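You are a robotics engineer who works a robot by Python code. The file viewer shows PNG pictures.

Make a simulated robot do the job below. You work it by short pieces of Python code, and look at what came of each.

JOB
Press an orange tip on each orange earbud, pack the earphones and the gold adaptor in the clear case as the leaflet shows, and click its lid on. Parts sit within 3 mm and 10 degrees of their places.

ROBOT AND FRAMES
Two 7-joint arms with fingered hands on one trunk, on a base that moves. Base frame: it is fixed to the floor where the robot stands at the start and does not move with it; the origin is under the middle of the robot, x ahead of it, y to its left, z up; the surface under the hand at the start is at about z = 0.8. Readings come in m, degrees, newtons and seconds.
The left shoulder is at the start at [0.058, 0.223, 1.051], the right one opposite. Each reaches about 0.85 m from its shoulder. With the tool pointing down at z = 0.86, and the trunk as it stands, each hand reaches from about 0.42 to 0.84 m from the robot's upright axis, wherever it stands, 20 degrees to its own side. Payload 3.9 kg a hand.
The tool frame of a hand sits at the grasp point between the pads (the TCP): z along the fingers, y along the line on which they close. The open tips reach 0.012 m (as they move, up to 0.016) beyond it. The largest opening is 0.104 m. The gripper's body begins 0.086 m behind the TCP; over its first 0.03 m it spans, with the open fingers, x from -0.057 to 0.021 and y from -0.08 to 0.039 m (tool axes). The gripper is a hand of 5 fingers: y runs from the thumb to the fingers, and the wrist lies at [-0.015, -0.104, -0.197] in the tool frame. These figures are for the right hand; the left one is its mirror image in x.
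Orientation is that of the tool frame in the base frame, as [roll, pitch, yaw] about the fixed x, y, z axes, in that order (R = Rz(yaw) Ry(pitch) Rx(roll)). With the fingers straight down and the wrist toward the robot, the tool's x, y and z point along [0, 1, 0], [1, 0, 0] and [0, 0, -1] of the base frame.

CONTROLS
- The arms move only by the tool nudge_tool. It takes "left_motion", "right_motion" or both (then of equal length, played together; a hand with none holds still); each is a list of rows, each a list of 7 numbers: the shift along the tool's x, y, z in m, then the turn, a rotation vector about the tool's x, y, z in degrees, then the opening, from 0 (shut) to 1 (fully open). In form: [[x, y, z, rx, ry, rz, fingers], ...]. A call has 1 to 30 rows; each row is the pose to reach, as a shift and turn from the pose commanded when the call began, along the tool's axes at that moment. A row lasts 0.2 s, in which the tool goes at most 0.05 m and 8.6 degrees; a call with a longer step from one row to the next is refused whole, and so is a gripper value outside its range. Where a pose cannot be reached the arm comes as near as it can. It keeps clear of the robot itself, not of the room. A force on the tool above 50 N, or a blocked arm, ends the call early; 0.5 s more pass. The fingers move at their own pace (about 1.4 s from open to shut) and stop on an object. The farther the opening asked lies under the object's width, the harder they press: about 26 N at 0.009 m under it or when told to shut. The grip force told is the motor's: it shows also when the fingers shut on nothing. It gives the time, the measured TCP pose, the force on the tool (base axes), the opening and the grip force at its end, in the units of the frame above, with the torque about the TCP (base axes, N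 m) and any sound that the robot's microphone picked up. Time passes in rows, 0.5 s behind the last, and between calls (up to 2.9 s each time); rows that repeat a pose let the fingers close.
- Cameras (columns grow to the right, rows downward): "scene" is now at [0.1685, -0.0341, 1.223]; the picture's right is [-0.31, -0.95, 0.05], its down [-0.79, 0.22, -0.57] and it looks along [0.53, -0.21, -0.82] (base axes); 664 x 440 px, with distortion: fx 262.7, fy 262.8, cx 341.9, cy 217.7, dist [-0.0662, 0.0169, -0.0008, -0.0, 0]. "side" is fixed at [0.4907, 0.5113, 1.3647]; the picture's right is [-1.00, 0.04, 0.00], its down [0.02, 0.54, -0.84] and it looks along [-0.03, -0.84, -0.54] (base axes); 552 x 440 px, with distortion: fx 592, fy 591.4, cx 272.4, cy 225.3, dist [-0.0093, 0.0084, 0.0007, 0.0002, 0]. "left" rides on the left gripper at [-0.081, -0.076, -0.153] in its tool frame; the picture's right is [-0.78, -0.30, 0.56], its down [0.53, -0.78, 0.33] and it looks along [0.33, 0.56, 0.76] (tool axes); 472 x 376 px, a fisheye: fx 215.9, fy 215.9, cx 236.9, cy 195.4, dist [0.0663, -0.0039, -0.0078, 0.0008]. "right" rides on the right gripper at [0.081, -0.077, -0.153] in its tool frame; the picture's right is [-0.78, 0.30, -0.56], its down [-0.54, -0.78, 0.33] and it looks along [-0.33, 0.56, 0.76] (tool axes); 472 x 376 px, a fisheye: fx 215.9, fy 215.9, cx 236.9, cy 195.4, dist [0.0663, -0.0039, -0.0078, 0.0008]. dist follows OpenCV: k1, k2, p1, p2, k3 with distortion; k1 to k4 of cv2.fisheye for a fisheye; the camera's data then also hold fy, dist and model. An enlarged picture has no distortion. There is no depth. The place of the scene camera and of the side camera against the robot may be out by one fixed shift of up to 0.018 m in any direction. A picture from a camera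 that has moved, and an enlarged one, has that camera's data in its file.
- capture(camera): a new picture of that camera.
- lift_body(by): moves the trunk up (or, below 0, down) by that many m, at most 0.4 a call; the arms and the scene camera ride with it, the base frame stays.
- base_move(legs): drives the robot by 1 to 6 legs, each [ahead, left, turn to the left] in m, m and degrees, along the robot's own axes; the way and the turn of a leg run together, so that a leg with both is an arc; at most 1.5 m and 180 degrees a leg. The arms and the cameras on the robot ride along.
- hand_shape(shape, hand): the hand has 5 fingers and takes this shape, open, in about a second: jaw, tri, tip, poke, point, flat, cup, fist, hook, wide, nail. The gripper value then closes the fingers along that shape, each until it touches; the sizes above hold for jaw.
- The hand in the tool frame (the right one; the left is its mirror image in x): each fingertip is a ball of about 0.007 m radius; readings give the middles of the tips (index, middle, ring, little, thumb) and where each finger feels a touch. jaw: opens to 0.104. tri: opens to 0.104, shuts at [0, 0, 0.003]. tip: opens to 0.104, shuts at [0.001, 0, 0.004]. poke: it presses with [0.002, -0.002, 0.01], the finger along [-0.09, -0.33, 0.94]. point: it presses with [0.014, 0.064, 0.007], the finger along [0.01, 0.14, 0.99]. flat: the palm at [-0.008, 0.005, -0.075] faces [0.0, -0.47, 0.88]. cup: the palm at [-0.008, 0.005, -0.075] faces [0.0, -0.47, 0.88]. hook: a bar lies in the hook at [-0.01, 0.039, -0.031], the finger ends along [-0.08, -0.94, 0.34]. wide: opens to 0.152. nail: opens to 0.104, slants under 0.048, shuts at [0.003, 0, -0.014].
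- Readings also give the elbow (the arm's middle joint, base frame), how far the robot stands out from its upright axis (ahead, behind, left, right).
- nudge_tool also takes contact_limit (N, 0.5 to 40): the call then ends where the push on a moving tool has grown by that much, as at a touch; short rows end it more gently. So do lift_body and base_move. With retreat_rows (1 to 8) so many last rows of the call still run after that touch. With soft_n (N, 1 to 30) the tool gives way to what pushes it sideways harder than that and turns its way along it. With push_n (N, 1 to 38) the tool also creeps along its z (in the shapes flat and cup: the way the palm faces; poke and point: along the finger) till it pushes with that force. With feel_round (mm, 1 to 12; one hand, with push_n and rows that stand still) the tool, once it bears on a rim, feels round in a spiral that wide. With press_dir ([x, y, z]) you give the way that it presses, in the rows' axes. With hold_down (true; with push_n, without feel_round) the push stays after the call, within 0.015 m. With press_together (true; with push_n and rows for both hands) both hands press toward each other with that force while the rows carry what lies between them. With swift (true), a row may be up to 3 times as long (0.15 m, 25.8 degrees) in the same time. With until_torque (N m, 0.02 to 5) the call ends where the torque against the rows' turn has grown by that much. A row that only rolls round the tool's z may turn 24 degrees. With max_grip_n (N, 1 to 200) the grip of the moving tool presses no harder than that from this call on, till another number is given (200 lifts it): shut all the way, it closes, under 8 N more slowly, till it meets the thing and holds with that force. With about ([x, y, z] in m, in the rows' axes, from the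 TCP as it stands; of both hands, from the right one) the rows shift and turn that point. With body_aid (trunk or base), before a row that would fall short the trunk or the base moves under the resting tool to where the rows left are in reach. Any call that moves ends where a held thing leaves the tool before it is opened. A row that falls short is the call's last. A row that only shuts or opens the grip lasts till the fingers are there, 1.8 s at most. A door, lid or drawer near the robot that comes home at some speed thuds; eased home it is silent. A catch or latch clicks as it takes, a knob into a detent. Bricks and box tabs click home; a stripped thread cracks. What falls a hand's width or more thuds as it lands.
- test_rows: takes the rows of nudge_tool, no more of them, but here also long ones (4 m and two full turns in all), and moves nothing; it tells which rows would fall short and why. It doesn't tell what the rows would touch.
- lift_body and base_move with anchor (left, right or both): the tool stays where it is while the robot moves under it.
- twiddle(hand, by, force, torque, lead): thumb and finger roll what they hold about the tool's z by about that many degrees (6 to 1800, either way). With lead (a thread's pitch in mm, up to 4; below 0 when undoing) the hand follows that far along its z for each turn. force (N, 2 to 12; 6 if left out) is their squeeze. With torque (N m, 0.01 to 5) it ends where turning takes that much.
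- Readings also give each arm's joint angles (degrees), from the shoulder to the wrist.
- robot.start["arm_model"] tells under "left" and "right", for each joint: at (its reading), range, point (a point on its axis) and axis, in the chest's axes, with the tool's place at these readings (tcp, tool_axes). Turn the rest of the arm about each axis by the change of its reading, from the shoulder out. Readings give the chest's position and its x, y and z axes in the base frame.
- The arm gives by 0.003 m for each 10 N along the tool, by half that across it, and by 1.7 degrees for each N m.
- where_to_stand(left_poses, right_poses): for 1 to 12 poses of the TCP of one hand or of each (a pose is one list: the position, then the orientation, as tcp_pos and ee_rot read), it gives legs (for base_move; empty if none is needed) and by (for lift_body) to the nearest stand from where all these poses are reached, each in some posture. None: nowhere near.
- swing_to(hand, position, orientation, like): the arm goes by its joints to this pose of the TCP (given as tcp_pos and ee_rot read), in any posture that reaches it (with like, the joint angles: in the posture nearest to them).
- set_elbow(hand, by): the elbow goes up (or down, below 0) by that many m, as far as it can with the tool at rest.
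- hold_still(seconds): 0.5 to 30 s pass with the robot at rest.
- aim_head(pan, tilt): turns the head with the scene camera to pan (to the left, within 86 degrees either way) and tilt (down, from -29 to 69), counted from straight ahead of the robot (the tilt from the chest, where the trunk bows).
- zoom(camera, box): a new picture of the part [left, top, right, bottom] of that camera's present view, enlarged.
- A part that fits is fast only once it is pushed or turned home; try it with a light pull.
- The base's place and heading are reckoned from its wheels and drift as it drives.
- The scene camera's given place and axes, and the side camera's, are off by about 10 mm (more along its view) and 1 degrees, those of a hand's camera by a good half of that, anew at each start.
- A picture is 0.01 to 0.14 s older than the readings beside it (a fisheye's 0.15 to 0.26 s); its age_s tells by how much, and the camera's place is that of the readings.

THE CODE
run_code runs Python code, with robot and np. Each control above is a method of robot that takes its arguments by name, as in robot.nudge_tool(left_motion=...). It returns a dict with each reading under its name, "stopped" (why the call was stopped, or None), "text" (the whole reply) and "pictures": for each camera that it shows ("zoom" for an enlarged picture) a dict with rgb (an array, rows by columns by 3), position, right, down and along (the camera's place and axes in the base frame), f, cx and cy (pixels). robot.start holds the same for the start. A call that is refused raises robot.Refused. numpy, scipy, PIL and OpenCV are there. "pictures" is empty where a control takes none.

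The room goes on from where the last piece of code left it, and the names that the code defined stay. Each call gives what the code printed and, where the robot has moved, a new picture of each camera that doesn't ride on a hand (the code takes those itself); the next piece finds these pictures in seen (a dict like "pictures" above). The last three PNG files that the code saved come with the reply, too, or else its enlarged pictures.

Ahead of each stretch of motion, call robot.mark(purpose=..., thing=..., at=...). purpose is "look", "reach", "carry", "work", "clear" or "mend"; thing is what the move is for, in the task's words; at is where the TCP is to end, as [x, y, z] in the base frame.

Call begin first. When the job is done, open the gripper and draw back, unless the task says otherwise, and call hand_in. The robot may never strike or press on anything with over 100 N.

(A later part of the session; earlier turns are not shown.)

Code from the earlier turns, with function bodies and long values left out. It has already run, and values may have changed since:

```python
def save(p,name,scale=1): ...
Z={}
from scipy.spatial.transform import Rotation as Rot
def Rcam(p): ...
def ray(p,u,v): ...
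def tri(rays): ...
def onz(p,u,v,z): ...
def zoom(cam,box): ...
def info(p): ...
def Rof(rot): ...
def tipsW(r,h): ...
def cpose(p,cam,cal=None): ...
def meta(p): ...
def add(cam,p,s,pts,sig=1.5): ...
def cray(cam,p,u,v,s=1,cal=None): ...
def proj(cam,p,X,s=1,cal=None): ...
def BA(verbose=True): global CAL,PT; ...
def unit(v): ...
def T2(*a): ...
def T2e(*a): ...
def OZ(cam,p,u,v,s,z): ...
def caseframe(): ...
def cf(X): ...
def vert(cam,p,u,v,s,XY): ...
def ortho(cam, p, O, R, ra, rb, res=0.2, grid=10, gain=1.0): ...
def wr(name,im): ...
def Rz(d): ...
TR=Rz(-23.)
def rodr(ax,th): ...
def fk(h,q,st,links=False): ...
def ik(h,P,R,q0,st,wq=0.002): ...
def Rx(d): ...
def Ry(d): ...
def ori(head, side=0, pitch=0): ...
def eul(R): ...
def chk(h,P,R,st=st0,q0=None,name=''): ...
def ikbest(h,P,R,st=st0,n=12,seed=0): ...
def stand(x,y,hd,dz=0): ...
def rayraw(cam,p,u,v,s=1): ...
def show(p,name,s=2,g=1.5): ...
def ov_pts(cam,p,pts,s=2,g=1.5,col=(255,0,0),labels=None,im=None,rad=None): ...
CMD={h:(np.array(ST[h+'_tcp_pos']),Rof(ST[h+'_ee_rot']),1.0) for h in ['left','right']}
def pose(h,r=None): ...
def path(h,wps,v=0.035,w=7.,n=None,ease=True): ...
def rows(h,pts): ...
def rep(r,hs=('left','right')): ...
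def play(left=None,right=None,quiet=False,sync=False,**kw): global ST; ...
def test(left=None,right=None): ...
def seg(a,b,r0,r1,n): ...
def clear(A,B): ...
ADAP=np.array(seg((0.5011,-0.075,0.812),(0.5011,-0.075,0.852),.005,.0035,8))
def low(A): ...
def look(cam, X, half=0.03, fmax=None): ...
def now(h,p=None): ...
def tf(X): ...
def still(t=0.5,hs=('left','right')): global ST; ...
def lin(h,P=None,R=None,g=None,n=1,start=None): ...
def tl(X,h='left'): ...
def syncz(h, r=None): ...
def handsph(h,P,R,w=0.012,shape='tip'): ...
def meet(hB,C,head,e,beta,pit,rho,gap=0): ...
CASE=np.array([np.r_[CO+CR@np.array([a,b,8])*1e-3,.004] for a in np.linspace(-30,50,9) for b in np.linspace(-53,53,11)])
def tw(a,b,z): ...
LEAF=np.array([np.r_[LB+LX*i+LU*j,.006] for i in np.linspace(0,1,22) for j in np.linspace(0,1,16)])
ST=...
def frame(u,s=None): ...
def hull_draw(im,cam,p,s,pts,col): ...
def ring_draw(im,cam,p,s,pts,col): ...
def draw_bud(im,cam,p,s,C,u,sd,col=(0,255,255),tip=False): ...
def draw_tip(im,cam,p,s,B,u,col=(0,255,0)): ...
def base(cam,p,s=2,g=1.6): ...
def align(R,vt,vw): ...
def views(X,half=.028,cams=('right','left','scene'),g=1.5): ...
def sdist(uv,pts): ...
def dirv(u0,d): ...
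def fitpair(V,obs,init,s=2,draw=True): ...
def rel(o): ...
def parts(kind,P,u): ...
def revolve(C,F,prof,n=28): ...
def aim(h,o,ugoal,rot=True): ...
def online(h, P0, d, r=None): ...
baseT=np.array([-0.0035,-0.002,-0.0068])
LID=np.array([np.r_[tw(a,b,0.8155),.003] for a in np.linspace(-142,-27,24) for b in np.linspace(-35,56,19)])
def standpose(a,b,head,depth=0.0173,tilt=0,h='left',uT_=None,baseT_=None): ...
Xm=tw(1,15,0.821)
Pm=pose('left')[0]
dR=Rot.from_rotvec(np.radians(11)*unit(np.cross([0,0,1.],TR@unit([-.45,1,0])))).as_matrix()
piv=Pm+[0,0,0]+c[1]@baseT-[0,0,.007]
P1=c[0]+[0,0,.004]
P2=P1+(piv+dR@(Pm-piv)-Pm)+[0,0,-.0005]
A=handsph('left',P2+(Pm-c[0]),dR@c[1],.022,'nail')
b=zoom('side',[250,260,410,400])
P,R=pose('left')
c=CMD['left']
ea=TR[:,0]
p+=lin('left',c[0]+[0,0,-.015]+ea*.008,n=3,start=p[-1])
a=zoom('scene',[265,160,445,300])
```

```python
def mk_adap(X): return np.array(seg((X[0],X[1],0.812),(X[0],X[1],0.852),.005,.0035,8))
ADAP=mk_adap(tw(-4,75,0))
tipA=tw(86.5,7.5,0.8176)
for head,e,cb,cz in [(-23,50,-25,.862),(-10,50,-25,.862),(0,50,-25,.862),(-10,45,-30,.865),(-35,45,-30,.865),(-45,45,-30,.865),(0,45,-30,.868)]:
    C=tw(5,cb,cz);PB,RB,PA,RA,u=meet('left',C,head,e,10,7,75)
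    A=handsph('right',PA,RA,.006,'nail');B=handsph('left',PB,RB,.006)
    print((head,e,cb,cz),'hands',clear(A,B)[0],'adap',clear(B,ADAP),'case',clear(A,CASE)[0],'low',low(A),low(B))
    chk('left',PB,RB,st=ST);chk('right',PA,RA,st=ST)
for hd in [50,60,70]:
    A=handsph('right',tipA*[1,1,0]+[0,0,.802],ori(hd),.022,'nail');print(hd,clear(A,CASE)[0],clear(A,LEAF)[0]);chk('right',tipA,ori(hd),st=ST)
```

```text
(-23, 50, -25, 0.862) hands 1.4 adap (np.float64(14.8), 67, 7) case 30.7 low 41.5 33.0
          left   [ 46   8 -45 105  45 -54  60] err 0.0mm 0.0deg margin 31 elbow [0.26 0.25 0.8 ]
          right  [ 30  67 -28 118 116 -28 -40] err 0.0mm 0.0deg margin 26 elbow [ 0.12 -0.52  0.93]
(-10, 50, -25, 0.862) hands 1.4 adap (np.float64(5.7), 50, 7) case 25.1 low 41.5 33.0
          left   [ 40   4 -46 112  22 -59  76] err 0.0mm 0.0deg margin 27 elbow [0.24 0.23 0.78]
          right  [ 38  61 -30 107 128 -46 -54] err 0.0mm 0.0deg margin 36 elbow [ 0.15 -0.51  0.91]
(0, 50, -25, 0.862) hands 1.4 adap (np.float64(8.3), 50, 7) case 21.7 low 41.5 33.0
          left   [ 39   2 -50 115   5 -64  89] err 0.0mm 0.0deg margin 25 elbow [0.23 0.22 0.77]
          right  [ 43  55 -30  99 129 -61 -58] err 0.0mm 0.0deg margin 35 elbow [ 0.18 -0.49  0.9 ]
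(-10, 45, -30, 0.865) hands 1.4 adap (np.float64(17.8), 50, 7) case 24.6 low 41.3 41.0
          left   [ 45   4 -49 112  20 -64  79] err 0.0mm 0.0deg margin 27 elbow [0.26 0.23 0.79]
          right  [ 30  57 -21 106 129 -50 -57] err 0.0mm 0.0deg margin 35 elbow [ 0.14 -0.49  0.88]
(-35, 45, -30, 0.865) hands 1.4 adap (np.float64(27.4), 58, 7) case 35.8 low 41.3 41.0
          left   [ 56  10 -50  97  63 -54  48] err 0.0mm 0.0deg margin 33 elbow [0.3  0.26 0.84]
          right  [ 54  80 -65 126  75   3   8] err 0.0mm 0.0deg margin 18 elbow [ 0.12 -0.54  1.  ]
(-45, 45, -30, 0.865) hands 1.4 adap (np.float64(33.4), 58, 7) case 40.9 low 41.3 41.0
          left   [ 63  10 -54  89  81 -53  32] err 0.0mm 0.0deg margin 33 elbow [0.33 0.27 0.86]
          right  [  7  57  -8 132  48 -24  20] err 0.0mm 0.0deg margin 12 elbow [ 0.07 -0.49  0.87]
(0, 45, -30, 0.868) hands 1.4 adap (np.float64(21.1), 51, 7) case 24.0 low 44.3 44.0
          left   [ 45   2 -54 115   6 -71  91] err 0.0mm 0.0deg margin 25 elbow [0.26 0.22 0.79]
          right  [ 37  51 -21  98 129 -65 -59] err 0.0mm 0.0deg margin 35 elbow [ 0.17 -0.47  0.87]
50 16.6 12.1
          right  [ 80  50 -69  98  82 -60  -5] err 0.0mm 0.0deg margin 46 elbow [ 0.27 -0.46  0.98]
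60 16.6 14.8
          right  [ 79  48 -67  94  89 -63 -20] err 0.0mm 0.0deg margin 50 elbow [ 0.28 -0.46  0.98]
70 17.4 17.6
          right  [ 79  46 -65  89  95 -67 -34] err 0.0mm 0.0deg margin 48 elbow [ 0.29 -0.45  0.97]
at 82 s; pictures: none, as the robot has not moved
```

```python
robot.mark(purpose='reach',thing='second orange tip',at=[float(x) for x in tipA*[1,1,0]+[0,0,.802]])
ST=robot.hand_shape(shape='nail',hand='right');CMD['right']=(CMD['right'][0],CMD['right'][1],1.0)
RtA=ori(58);Pa=tipA-RtA@np.array([0.0025,-0.001,0]);Pa[2]=0.826
c=CMD['left'];PwL=tw(-5,75,0.93);RwL=ori(-25,-28,5)
pl=path('left',[(c[0]+[0,0,.035],None,None),(PwL,RwL,None)],v=.02,w=6)
pr=path('right',[(Pa+[0,-0.01,.05],ori(50,5),None),(Pa,RtA,None)],v=.02,w=6,n=len(pl)+3)
pr=[(P,R,0.22) for P,R,g in pr];pl+=[pl[-1]]*(len(pr)-len(pl))
print(len(pl),[(clear(handsph('left',a[0],a[1],.024,'nail'),handsph('right',b[0],b[1],.06,'nail'))[0].item(),clear(handsph('left',a[0],a[1],.024,'nail'),ADAP)[0].item()) for a,b in zip(pl,pr)])
print('left opened',clear(handsph('left',PwL,RwL,.104),ADAP),clear(handsph('left',PwL,RwL,.104),handsph('right',Pa,RtA,.022,'nail')))
test(left=pl,right=pr)
```

```text
15 [(98.7, 7.9), (84.4, 15.0), (72.9, 22.4), (63.9, 31.7), (58.7, 41.5), (57.6, 51.3), (60.6, 60.4), (56.5, 67.6), (53.0, 72.8), (51.9, 76.7), (53.5, 79.7), (59.4, 81.8), (58.4, 81.8), (57.9, 81.8), (59.9, 81.8)]
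left opened (np.float64(81.4), 15, 7) (np.float64(30.7), 0, 14)
every row is in reach
left fingertips at the last pose, as now bent (base frame): [[0.514, -0.075, 0.943], [0.501, -0.042, 0.965], [0.505, -0.024, 0.963], [0.51, -0.011, 0.964], [0.478, -0.059, 0.94]]
right fingertips at the last pose, as now bent (base frame): [[0.589, -0.123, 0.824], [0.562, -0.18, 0.873], [0.575, -0.191, 0.882], [0.585, -0.199, 0.888], [0.526, -0.223, 0.825]]
at 84 s; pictures: scene, side
```

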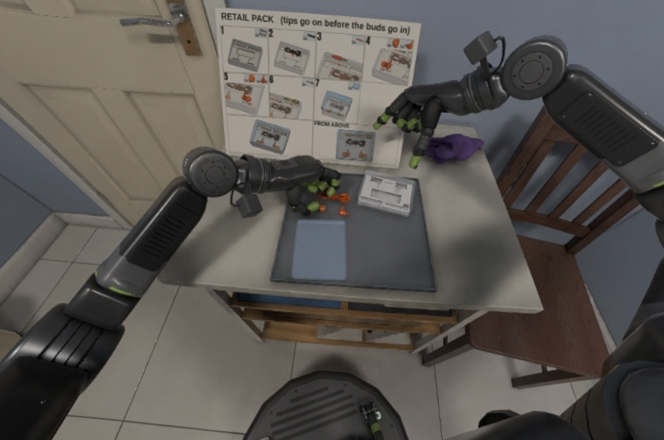

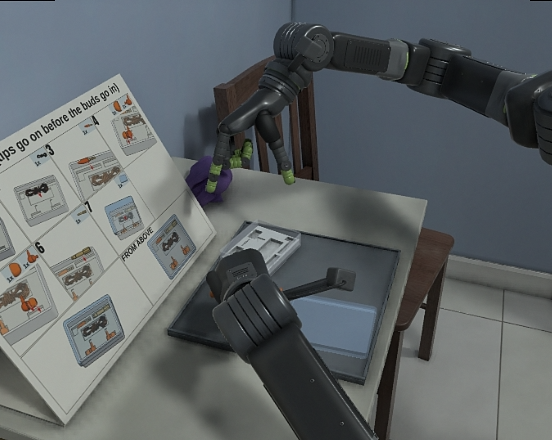

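```python
pr2=pr+lin('right',Pa-[0,0,.010],n=2,start=pr[-1]);pr2+=[pr2[-1]]*2
r=play(left=pl,right=pr2)
X=tipA
V={c:look(c,X,.035) for c in ('right','scene','left')}
for i,(c,p) in enumerate(V.items()): wr(f'z{i}.png',ov_pts(c,p,tipsW(ST,'right')[[0,4]],g=1.5))
```

```text
left [ 0.4969 -0.0715  0.9292] [175.   28.4  64.6] dev mm [-0.1  2.3 -0.8] deg 0.6 F [0.0, 0.0, -0.5] w 0.0236 g 0.0
    q [ 69  15 -45 108  52 -82  54] idx [-0.0024, 0.0192, -0.0144] th [-0.0017, -0.0208, -0.0154]
right [ 0.5577 -0.1724  0.8163] [179.9   0.1 147.8] dev mm [ 0.2 -0.2  0.3] deg 0.2 F [0.9, -0.4, -0.3] w 0.0237 g 0.0
    q [ 77  48 -64  94  86 -64 -18] idx [0.003, 0.0186, -0.0139] th [0.0021, -0.0188, -0.0154]
  > left_mean force: [-0.15, -0.02, 0.34]
  > right_mean force: [0.72, 0.0, 0.02]
  > left joints allow a turn about the tool's z of: [190.0, -140.0]
  > right joints allow a turn about the tool's z of: [110.0, -140.0]
at 89 s; pictures: scene, side, z0.png, z1.png, z2.png
```

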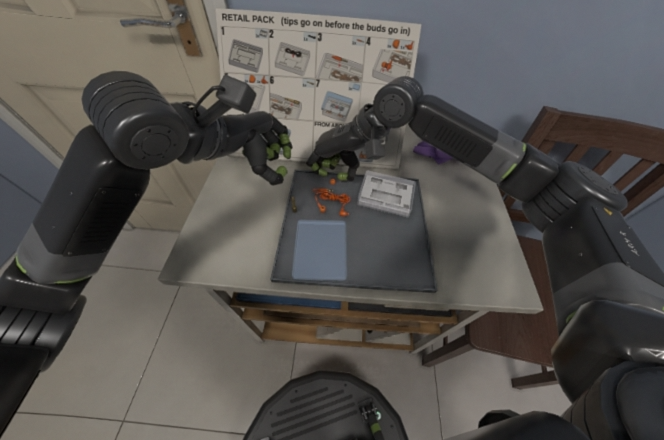

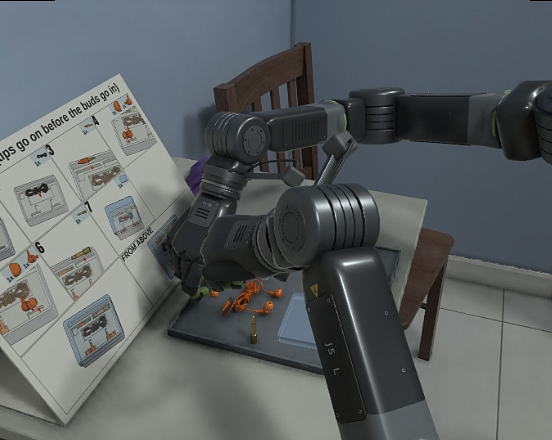

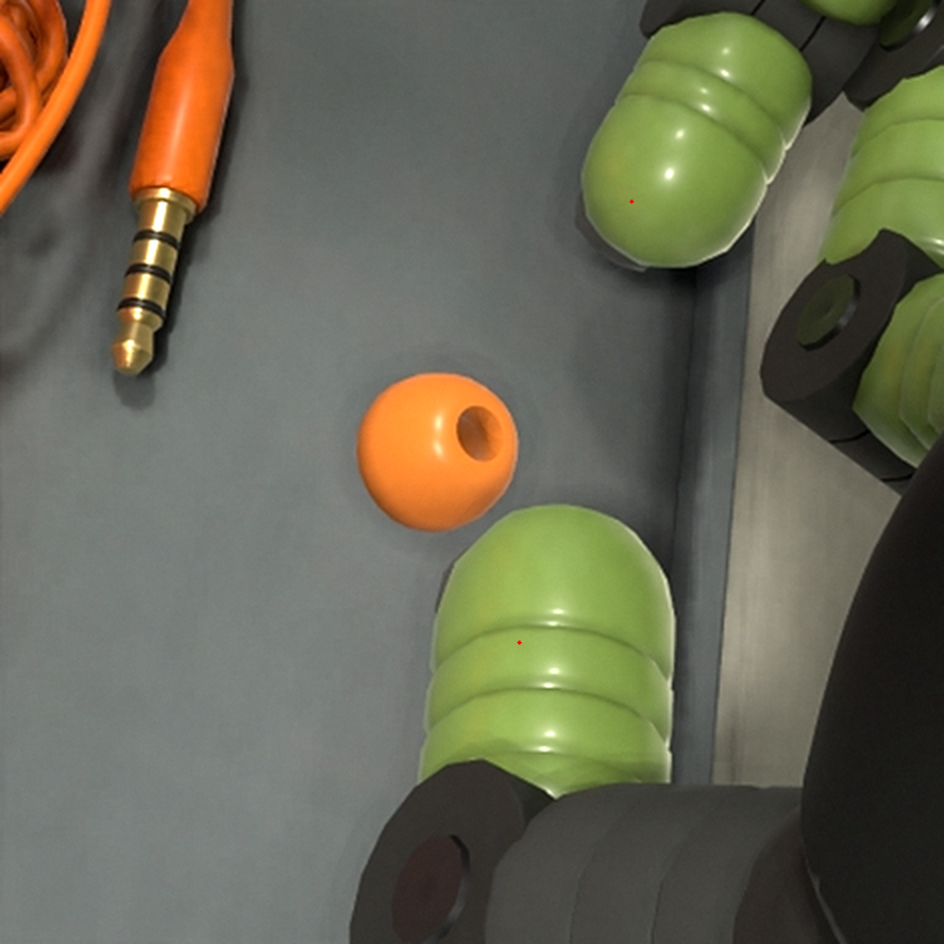

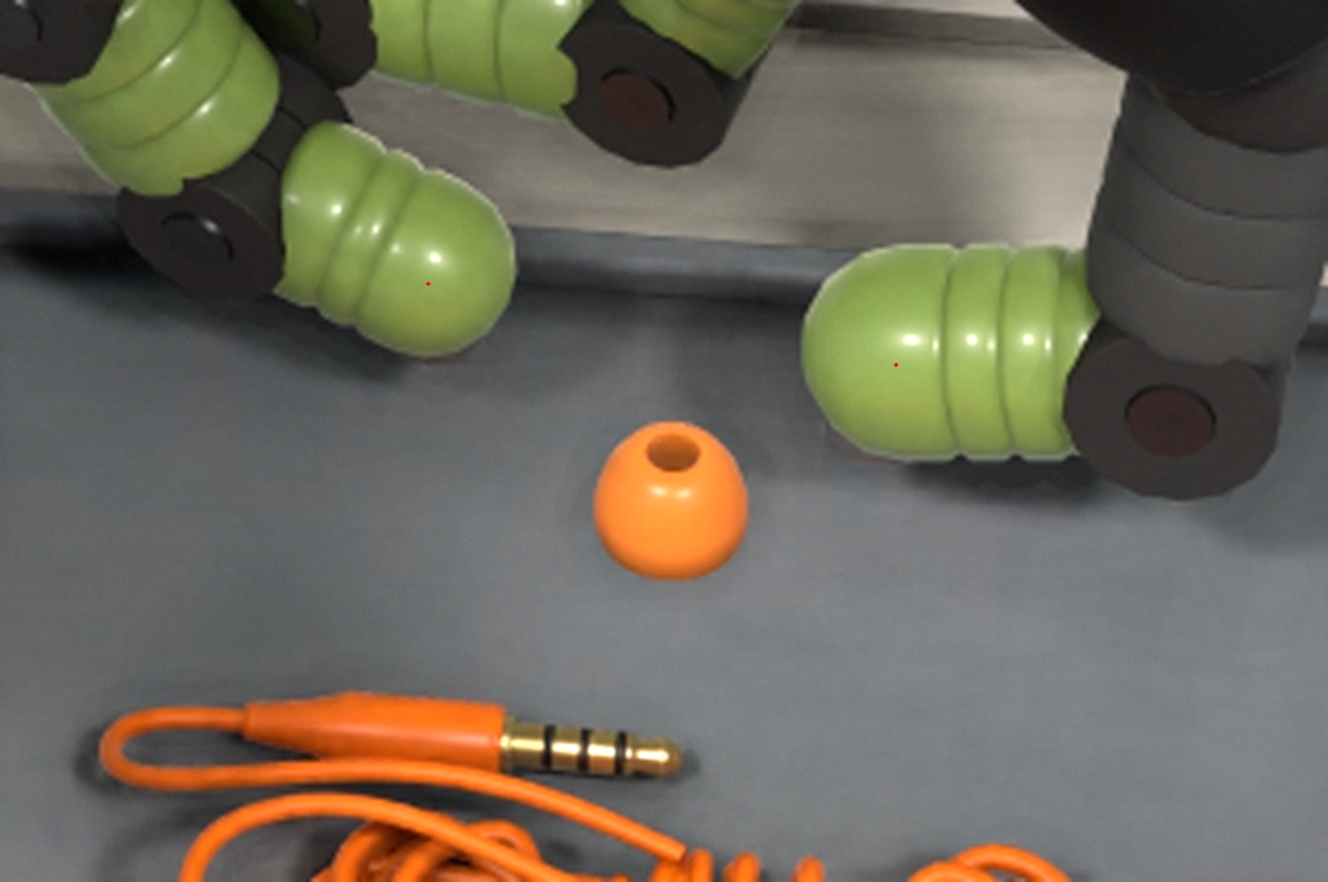

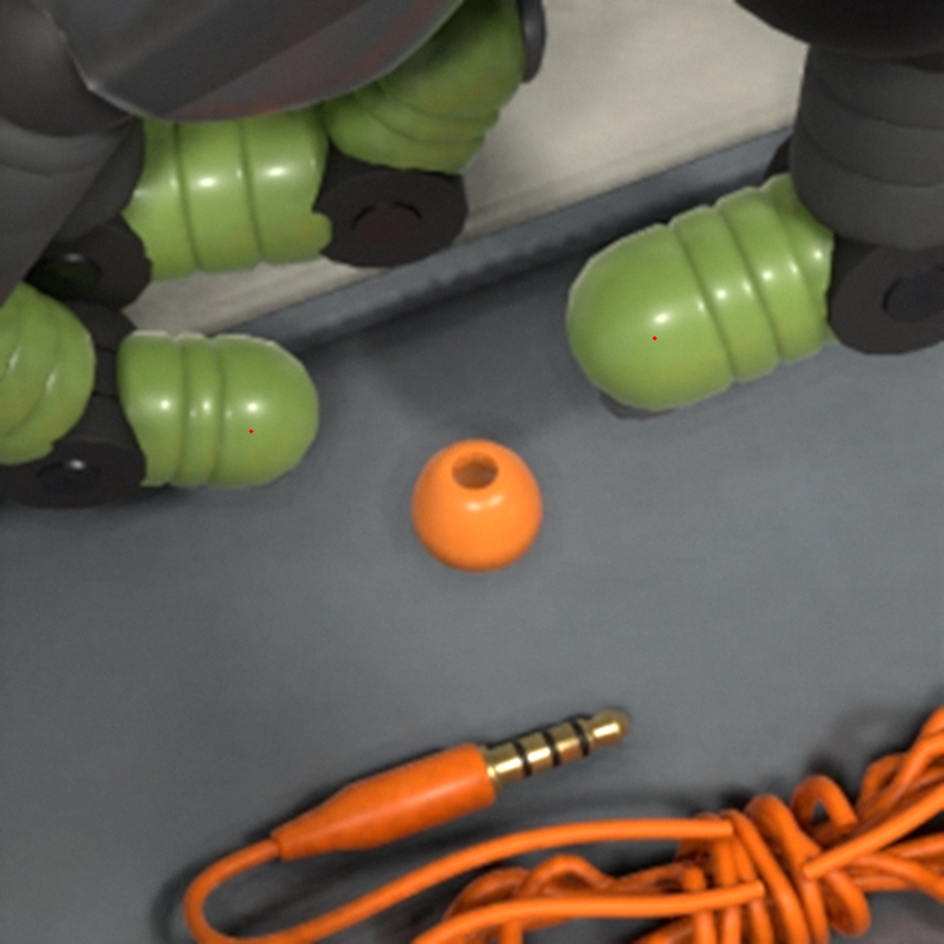

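```python
D3=look('side',X+[0,0,.005],.035);show(D3,'z0.png',2,1.5)
for c,s,ix,th,tp in [('right',2,(672,180),(554,622),(480,433)),('scene',2,(428,266),(908,350),(673,452)),('left',2,(243,411),(661,318),(475,471))]:
    I=OZ(c,V[c],*ix,s,.8298);Th=OZ(c,V[c],*th,s,.8314);T=OZ(c,V[c],*tp,s,.8174)
    print(c,tl(I,'right'),tl(Th,'right'),tl(T,'right'))
```

```text
right [ -0.6  22.8 -13.8] [ -0.5 -16.1 -15.4] [ 2.1  1.4 -1.4]
scene [  0.4  19.1 -13.8] [ -0.1 -19.4 -15.4] [ 2.5 -1.6 -1.4]
left [  0.   18.8 -13.8] [ -0.3 -20.1 -15.4] [ 2.9 -1.9 -1.4]
at 89 s; pictures: z0.png
```

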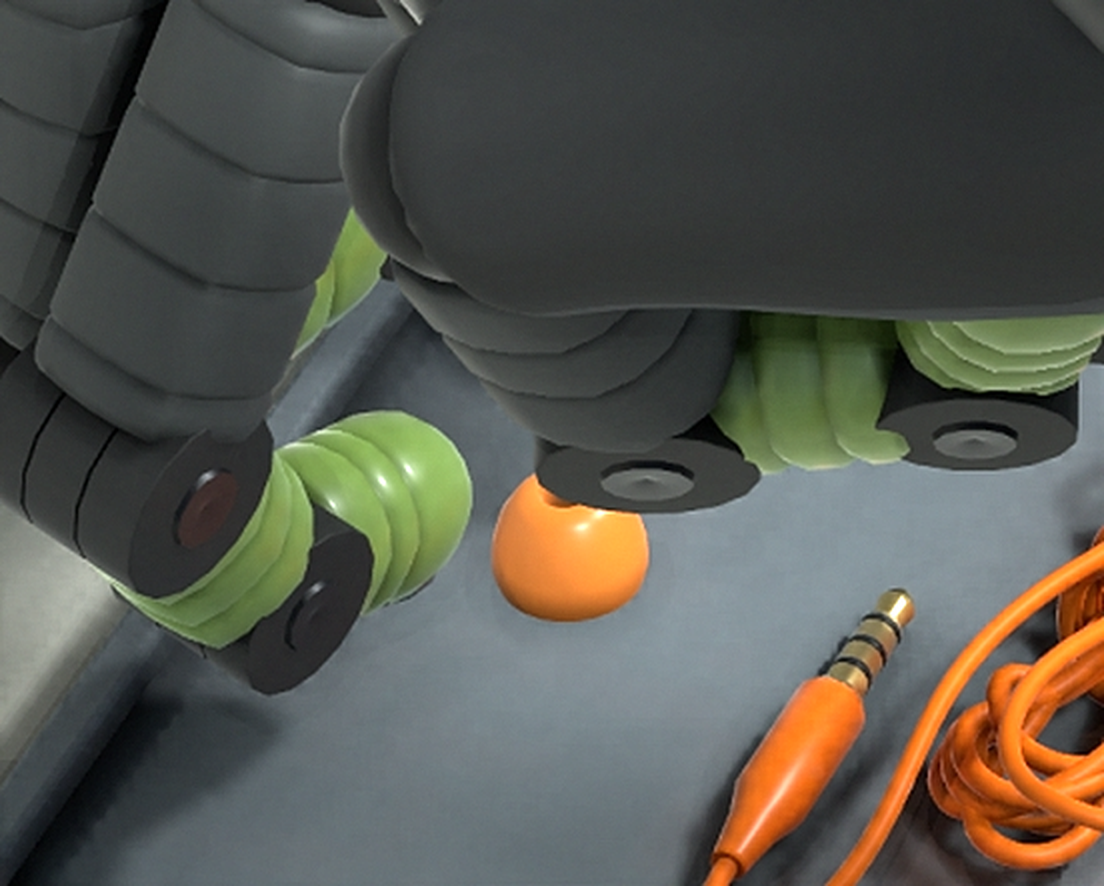

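```python
I,e=T2e(('scene',V['scene'],428,266,2),('side',D3,398,485,2));T,e2=T2e(('scene',V['scene'],673,452,2),('side',D3,570,490,2));print(tl(I,'right'),e,tl(T,'right'),e2)
dx=np.clip(tl(T,'right')[0]-tl(I,'right')[0]-1.7,-1.5,1.5);print(dx)
Pc,Rc,g=CMD['right'];P1=Pc+Rc@np.array([dx*1e-3,-0.001,0.008])
p=lin('right',P1,n=2);p+=[p[-1]]*5
r=play(right=p,push_n=3);CMD['right']=(P1,Rc,g);syncz('right')
Ra=look('right',X,.025)
c=CMD['right'];r=play(right=lin('right',g=0.0,n=4),push_n=3,max_grip_n=5);CMD['right']=(c[0],c[1],0.0);syncz('right')
R3=look('right',X,.025);wr('z0.png',np.hstack([base('right',Ra,1.4,1.3),base('right',R3,1.4,1.3)]));show(look('scene',X,.025),'z1.png',1.5,1.3)
```

```text
[  2.5  18.5 -16. ] [0.08 0.08] [ 3.3 -1.7 -1.9] [0.22 0.22]
-0.9000000000000001
right [ 0.5597 -0.1738  0.8015] [179.8   0.1 147.8] dev mm [ 2.  -0.3 -6.5] deg 0.3 F [0.9, 0.2, 1.7] w 0.024 g 0.0
    q [ 76  48 -65  94  86 -62 -19] idx [0.003, 0.0186, -0.0139] th [0.0021, -0.0188, -0.0154]
  > left_mean force: [0.03, -0.08, 0.11]
  > right_mean force: [0.33, 0.26, -0.13]
  > right_touch: [[0.0063, 0.015, -0.0073], -, -, -, -]
  > right joints allow a turn about the tool's z of: [110.0, -140.0]
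right [ 0.5602 -0.1736  0.8017] [179.9   0.1 147.8] dev mm [ 2.5 -0.1  0.2] deg 0.2 F [1.8, 0.5, 3.0] w 0.0061 g 5.7
    q [ 76  48 -64  94  85 -62 -19] idx [0.0033, 0.0092, -0.0135] th [0.0036, -0.012, -0.0151]
  > left_mean force: [-0.18, -0.04, -0.07]
  > right_mean force: [1.21, 1.67, 3.78]
  > right_touch: [[0.0065, 0.0082, -0.0078], -, -, -, [0.0081, -0.0066, -0.0093]]
  > right joints allow a turn about the tool's z of: [110.0, -140.0]
at 93 s; pictures: scene, side, z0.png, z1.png
```

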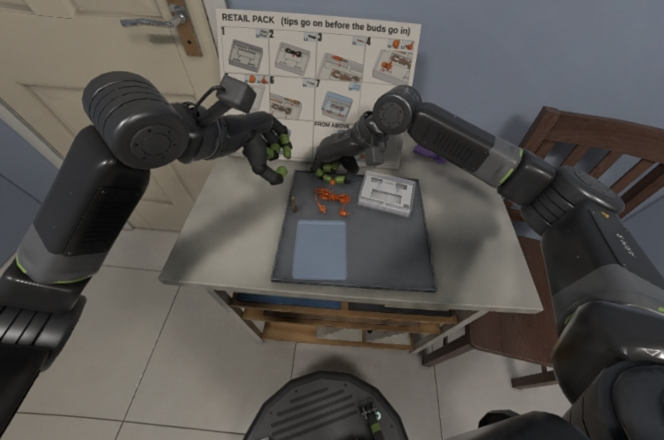

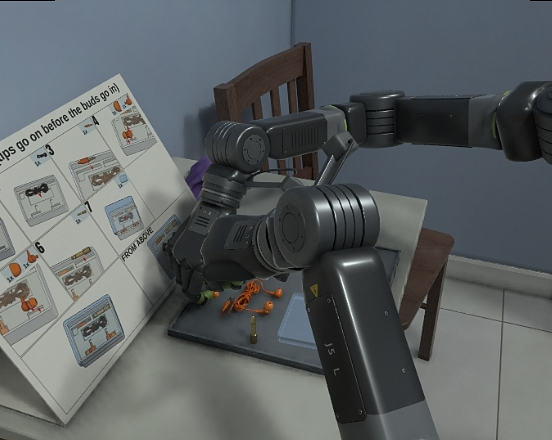

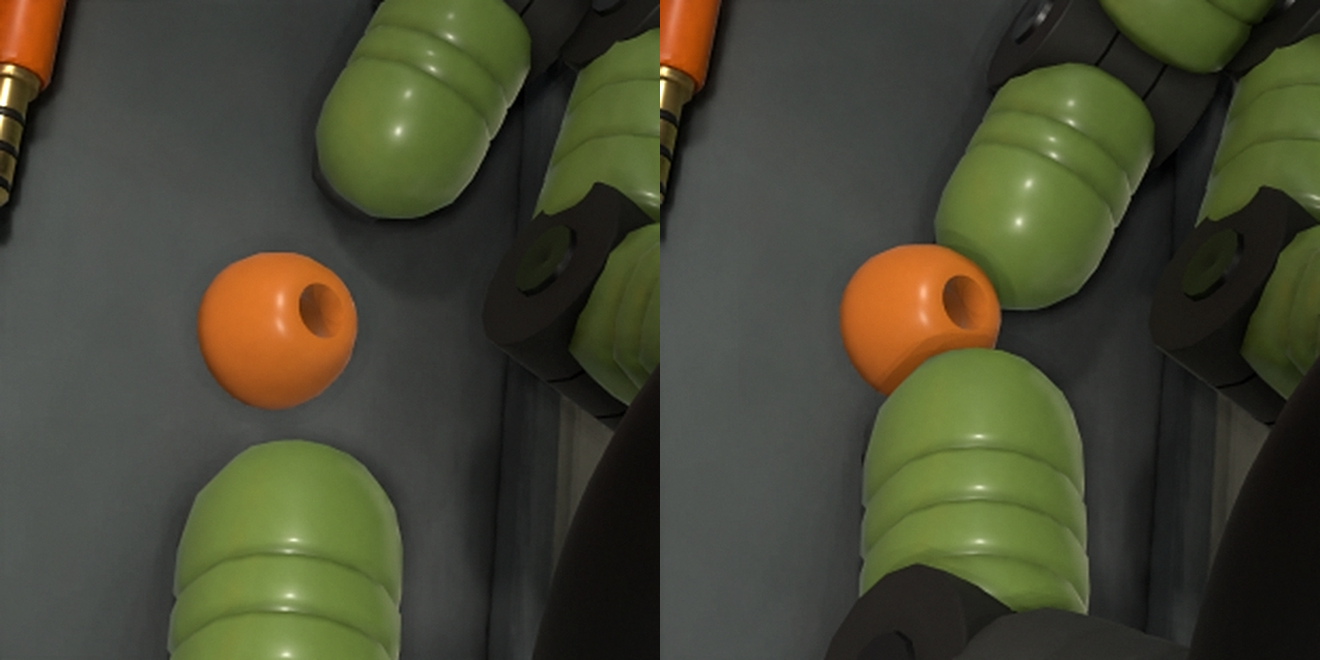

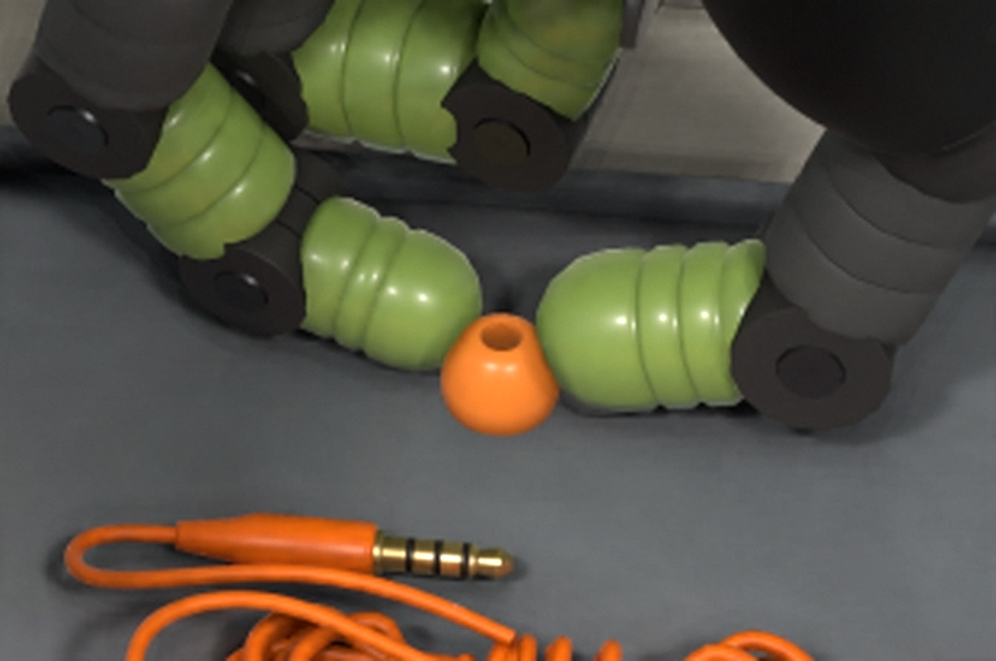

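```python
I=OZ('right',R3,1027-660,220,1.4,.8152);Th=OZ('right',R3,975-660,463,1.4,.8166);T=OZ('right',R3,965-660,302,1.4,.8174)
I,Th,T=[tl(x,'right') for x in (I,Th,T)];print(I,Th,T);dx=T[0]-(I[0]+Th[0])/2;print(dx)
robot.mark(purpose='mend',thing='second orange tip',at=[float(x) for x in CMD['right'][0]])
Pc,Rc,g=CMD['right'];P1=Pc+Rc@np.array([(dx-.3)*1e-3,0,-0.002])
p=lin('right',Pc+[0,0,.001],g=0.2,n=2);p+=lin('right',P1,n=2,start=p[-1])
r=play(right=p,quiet=True)
r=play(right=lin('right',n=4),push_n=3);CMD['right']=(P1,Rc,.2);syncz('right')
Ra=look('right',X,.025);show(Ra,'z0.png',1.4,1.3)
```

```text
[  0.9  12.1 -13.5] [  0.1 -10.2 -14.9] [  5.4   0.9 -15.7]
4.9
right [ 0.5544 -0.1705  0.8016] [179.9   0.1 147.9] dev mm [ 0.6  0.6 -2.1] deg 0.2 F [-0.5, 0.1, 3.3] w 0.0209 g 0.1
    q [ 76  48 -65  95  85 -62 -18] idx [0.003, 0.0174, -0.0144] th [0.0031, -0.0178, -0.0146]
  > left_mean force: [0.04, 0.0, 0.15]
  > right_mean force: [0.4, 0.33, 1.68]
  > right_touch: [[0.0057, 0.0133, -0.0067], -, -, -, [0.0023, -0.0188, -0.0071]]
  > right joints allow a turn about the tool's z of: [110.0, -150.0]
at 96 s; pictures: scene, side, z0.png
```

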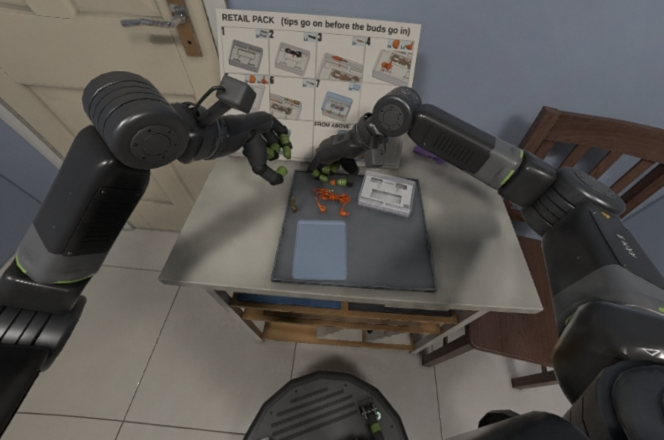

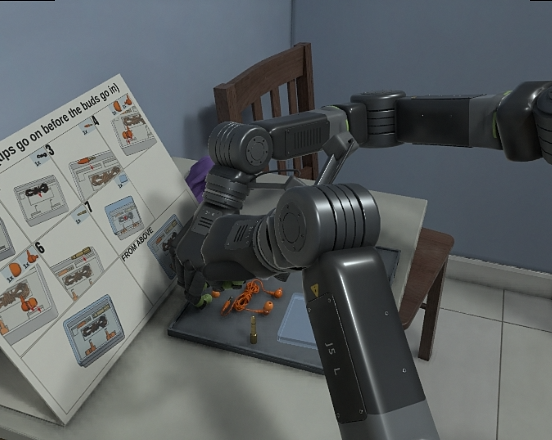

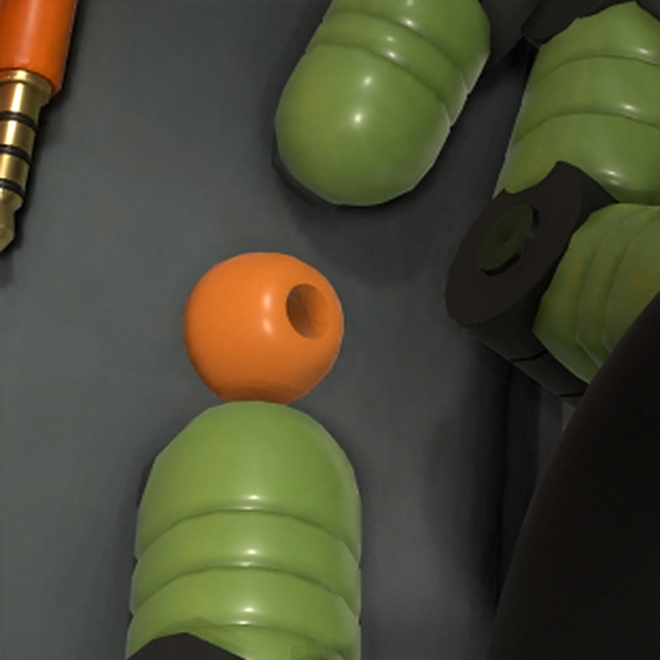

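```python
I=OZ('right',Ra,363,119,1.4,.8157);Th=OZ('right',Ra,250,515,1.4,.8163);T=OZ('right',Ra,307,311,1.4,.8174)
I,Th,T=[tl(x,'right') for x in (I,Th,T)];print(I,Th,T);dx=T[0]-(I[0]+Th[0])/2;print(dx)
if abs(dx-0.5)<1.0:
    c=CMD['right'];r=play(right=lin('right',g=0.0,n=4),push_n=3,max_grip_n=5);CMD['right']=(c[0],c[1],0.0);syncz('right')
    R3=look('right',X,.025);show(R3,'z0.png',1.4,1.3);show(look('scene',X,.025),'z1.png',1.5,1.3)
```

```text
[ -0.5  20.2 -14.1] [ -0.4 -16.6 -14.7] [  0.5   0.3 -15.8]
0.95
right [ 0.5542 -0.1701  0.8018] [179.9   0.1 147.9] dev mm [0.4 1.  0.2] deg 0.2 F [0.4, 1.7, 2.3] w 0.007 g 4.8
    q [ 76  48 -64  95  85 -62 -18] idx [0.0039, 0.0093, -0.0139] th [0.0026, -0.0123, -0.0153]
  > left_mean force: [-0.07, 0.06, 0.17]
  > right_mean force: [1.19, 1.52, 3.48]
  > right_touch: [[0.0066, 0.0092, -0.0083], -, -, -, [0.0056, -0.0064, -0.011]]
  > right joints allow a turn about the tool's z of: [110.0, -150.0]
at 97 s; pictures: scene, side, z0.png, z1.png
```

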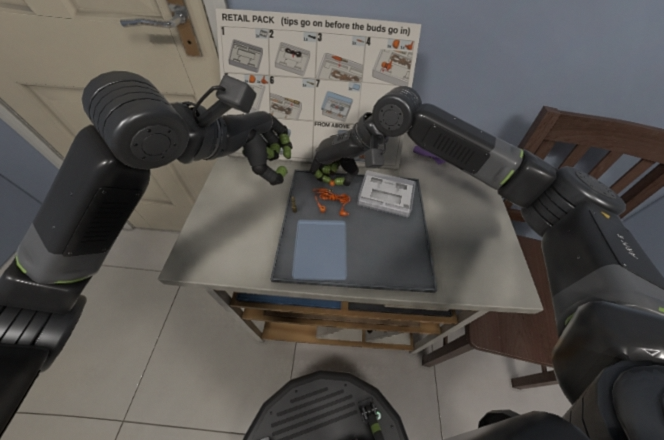

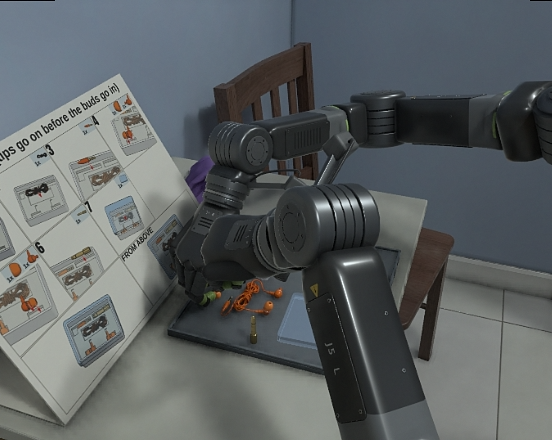

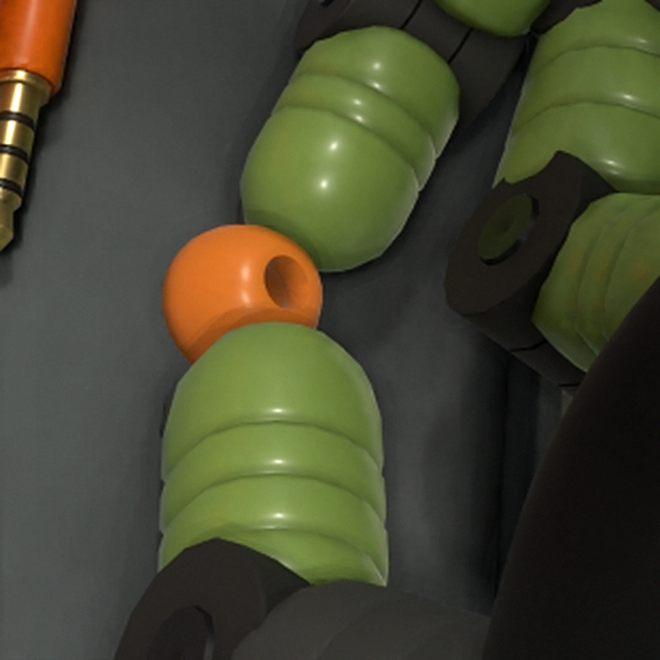

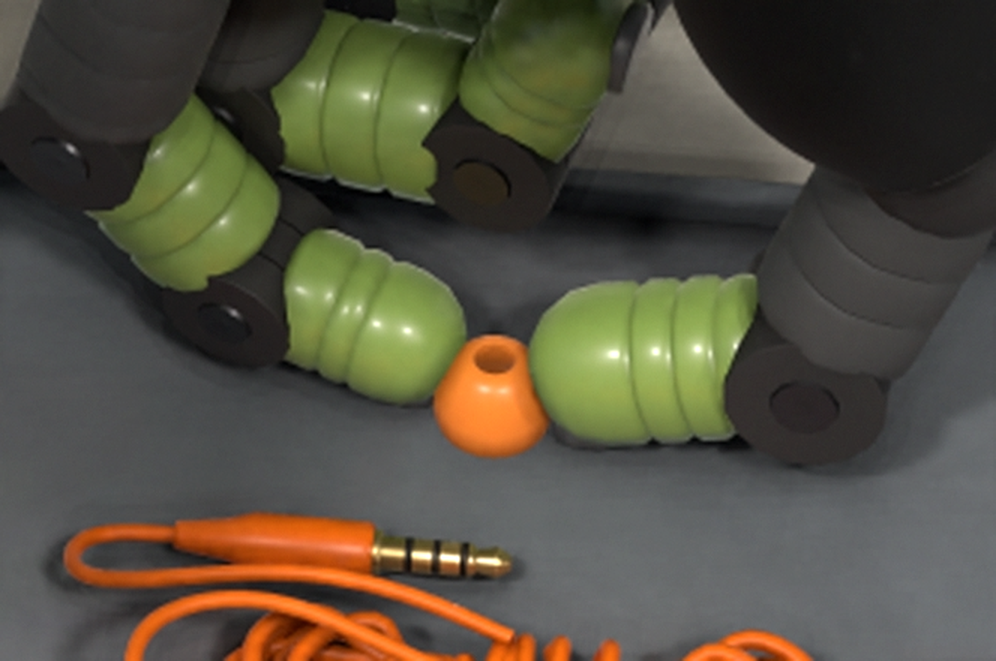

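```python
Pc,Rc,g=CMD['right'];P1=Pc+Rc@np.array([0.0032,-0.0008,-0.0015])
p=lin('right',Pc+[0,0,.001],g=0.19,n=2);p+=lin('right',P1,n=2,start=p[-1])
r=play(right=p,quiet=True)
r=play(right=lin('right',n=3),push_n=3);CMD['right']=(P1,Rc,.19);syncz('right')
Ra=look('right',X,.025)
c=CMD['right'];r=play(right=lin('right',g=0.0,n=4),push_n=3,max_grip_n=5);CMD['right']=(c[0],c[1],0.0);syncz('right')
R3=look('right',X,.025);wr('z0.png',np.hstack([base('right',Ra,1.4,1.3),base('right',R3,1.4,1.3)]));show(look('scene',X,.025),'z1.png',1.5,1.3)
```

```text
right [ 0.552  -0.1703  0.8009] [179.9   0.2 147.9] dev mm [ 1.3 -0.3 -2.4] deg 0.2 F [2.3, 1.0, 2.9] w 0.0207 g 0.0
    q [ 75  48 -64  96  85 -62 -17] idx [0.003, 0.0168, -0.0142] th [0.0025, -0.0185, -0.0147]
  > left_mean force: [-0.21, -0.16, -0.01]
  > right_mean force: [0.9, 0.38, 1.18]
  > right_touch: [[0.0056, 0.0142, -0.0072], -, -, -, -]
  > right joints allow a turn about the tool's z of: [110.0, -150.0]
right [ 0.552  -0.1704  0.801 ] [-180.     0.2  147.9] dev mm [ 1.3 -0.4  0.1] deg 0.2 F [0.6, 0.1, 2.0] w 0.0078 g 4.9
    q [ 75  48 -64  95  85 -62 -17] idx [0.0039, 0.0081, -0.0137] th [0.003, -0.0127, -0.0161]
  > left_mean force: [-0.22, 0.06, -0.05]
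  > right_mean force: [0.6, 0.89, 2.6]
  > right_touch: [[0.0056, 0.0075, -0.0092], -, -, -, [0.0031, -0.0067, -0.0105]]
  > right joints allow a turn about the tool's z of: [110.0, -150.0]
at 102 s; pictures: scene, side, z0.png, z1.png
```

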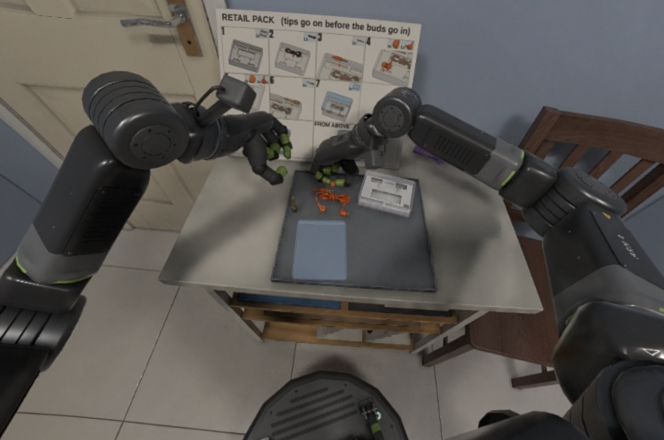

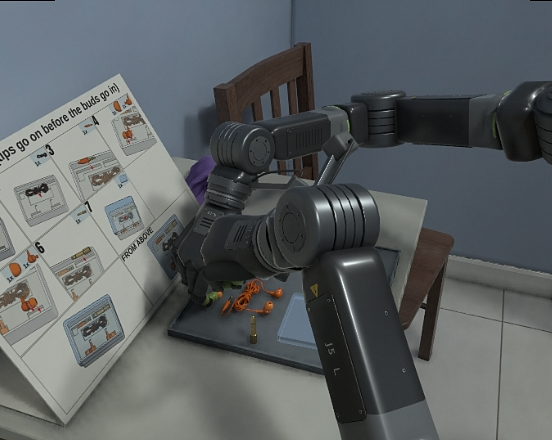

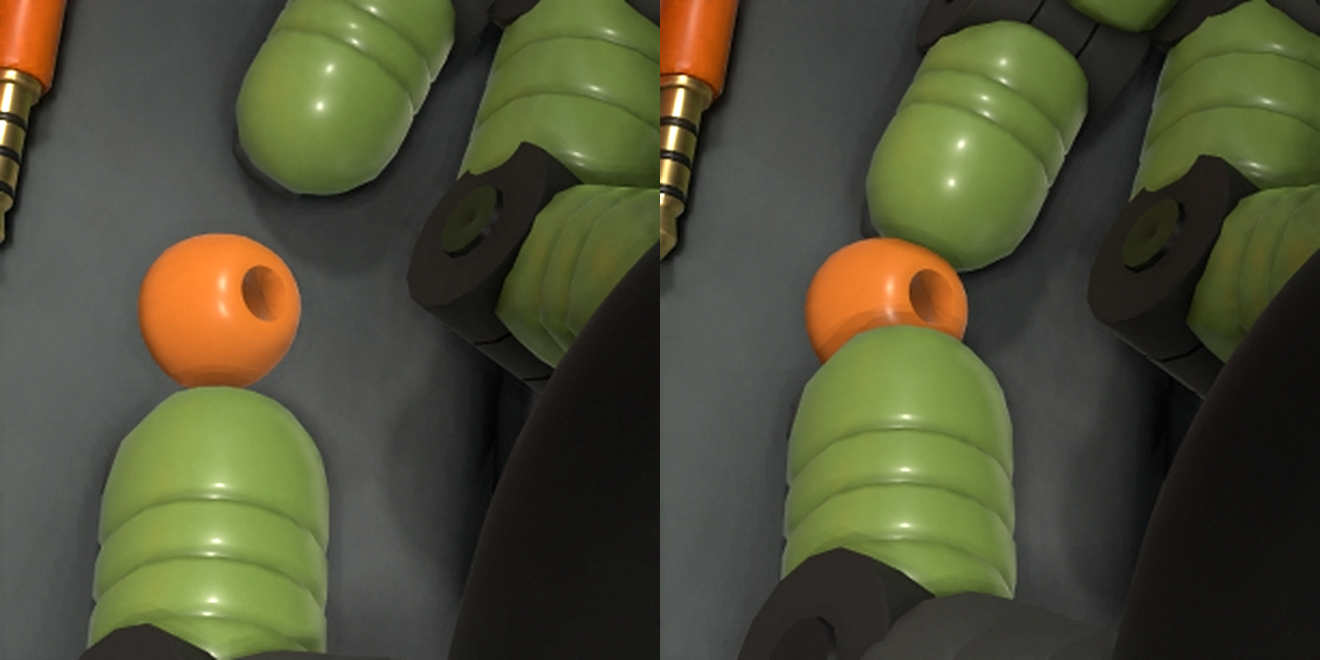

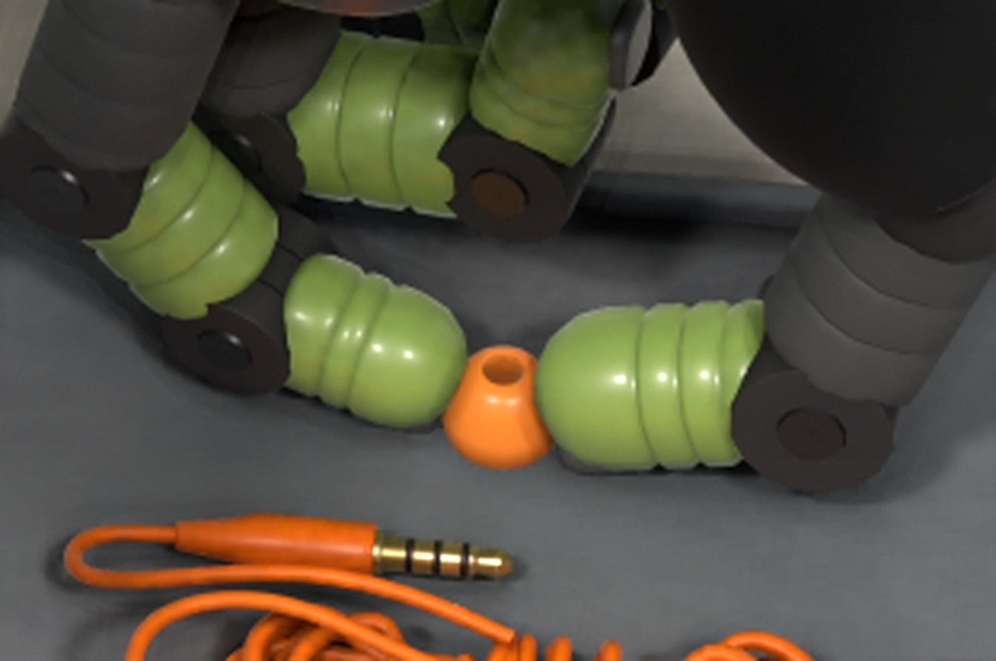

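```python
C2=tw(3,-26,0.864);PB,RB,PA,RA2,u2=meet('left',C2,-23,45,10,7,75)
robot.mark(purpose='carry',thing='second orange tip',at=[float(x) for x in PA+u2*.09])
c=CMD['right'];p=lin('right',c[0]+[0,0,.016],n=3)
r=play(right=p,quiet=True);print(r['right_grip_width'],r['right_grasp_force'],r['stopped'],[l for l in r['text'].split('\n') if 'touch' in l])
c=CMD['right'];p=path('right',[(c[0]+[-.005,-.005,.035],None,None),(PA+u2*.09,RA2,None)],v=.02,w=6)
print([(clear(handsph('right',P,R,.006,'nail'),CASE)[0].item(),clear(handsph('right',P,R,.006,'nail'),handsph('left',*pose('left'),.024,'nail'))[0].item()) for P,R,g in p])
r=play(right=p)
robot.mark(purpose='reach',thing='orange earbud (right one)',at=[float(x) for x in tw(0,-23,.821)])
ST=robot.hand_shape(shape='tip',hand='left');CMD['left']=(CMD['left'][0],CMD['left'][1],1.0)
S2=look('scene',tw(15,5,.815),.05);D3=look('side',tw(15,5,.815),.055);L3=look('left',tw(15,5,.815),.06)
show(S2,'z0.png',2,1.4);show(D3,'z1.png',2,1.4);show(L3,'z2.png',2,1.4)
```

```text
0.0073 5.1 None ['right_touch: [[0.0044, 0.0046, -0.0103], -, -, -, [0.0031, -0.0071, -0.0104]]']
[(30.8, 56.0), (39.2, 53.1), (44.7, 56.5), (50.2, 64.6), (56.8, 70.3), (64.4, 77.2), (70.8, 88.8), (75.5, 104.0), (78.7, 121.3), (80.7, 138.7), (82.2, 154.9)]
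right [ 0.4413 -0.2281  0.9279] [136.2 -10.5 145.6] dev mm [-1.5  1.  -0.4] deg 0.7 F [-0.2, 0.3, -0.3] w 0.0058 g 3.0
    q [ 10  57  12 120 116 -49 -35] idx [0.0042, 0.0078, -0.0138] th [0.0023, -0.0121, -0.0157]
  > right_touch: [[0.0045, 0.0037, -0.0093], -, -, -, [0.0035, -0.0077, -0.0102]]
  > right joints allow a turn about the tool's z of: [20.0, -170.0]
at 107 s; pictures: scene, side, z0.png, z1.png, z2.png
```

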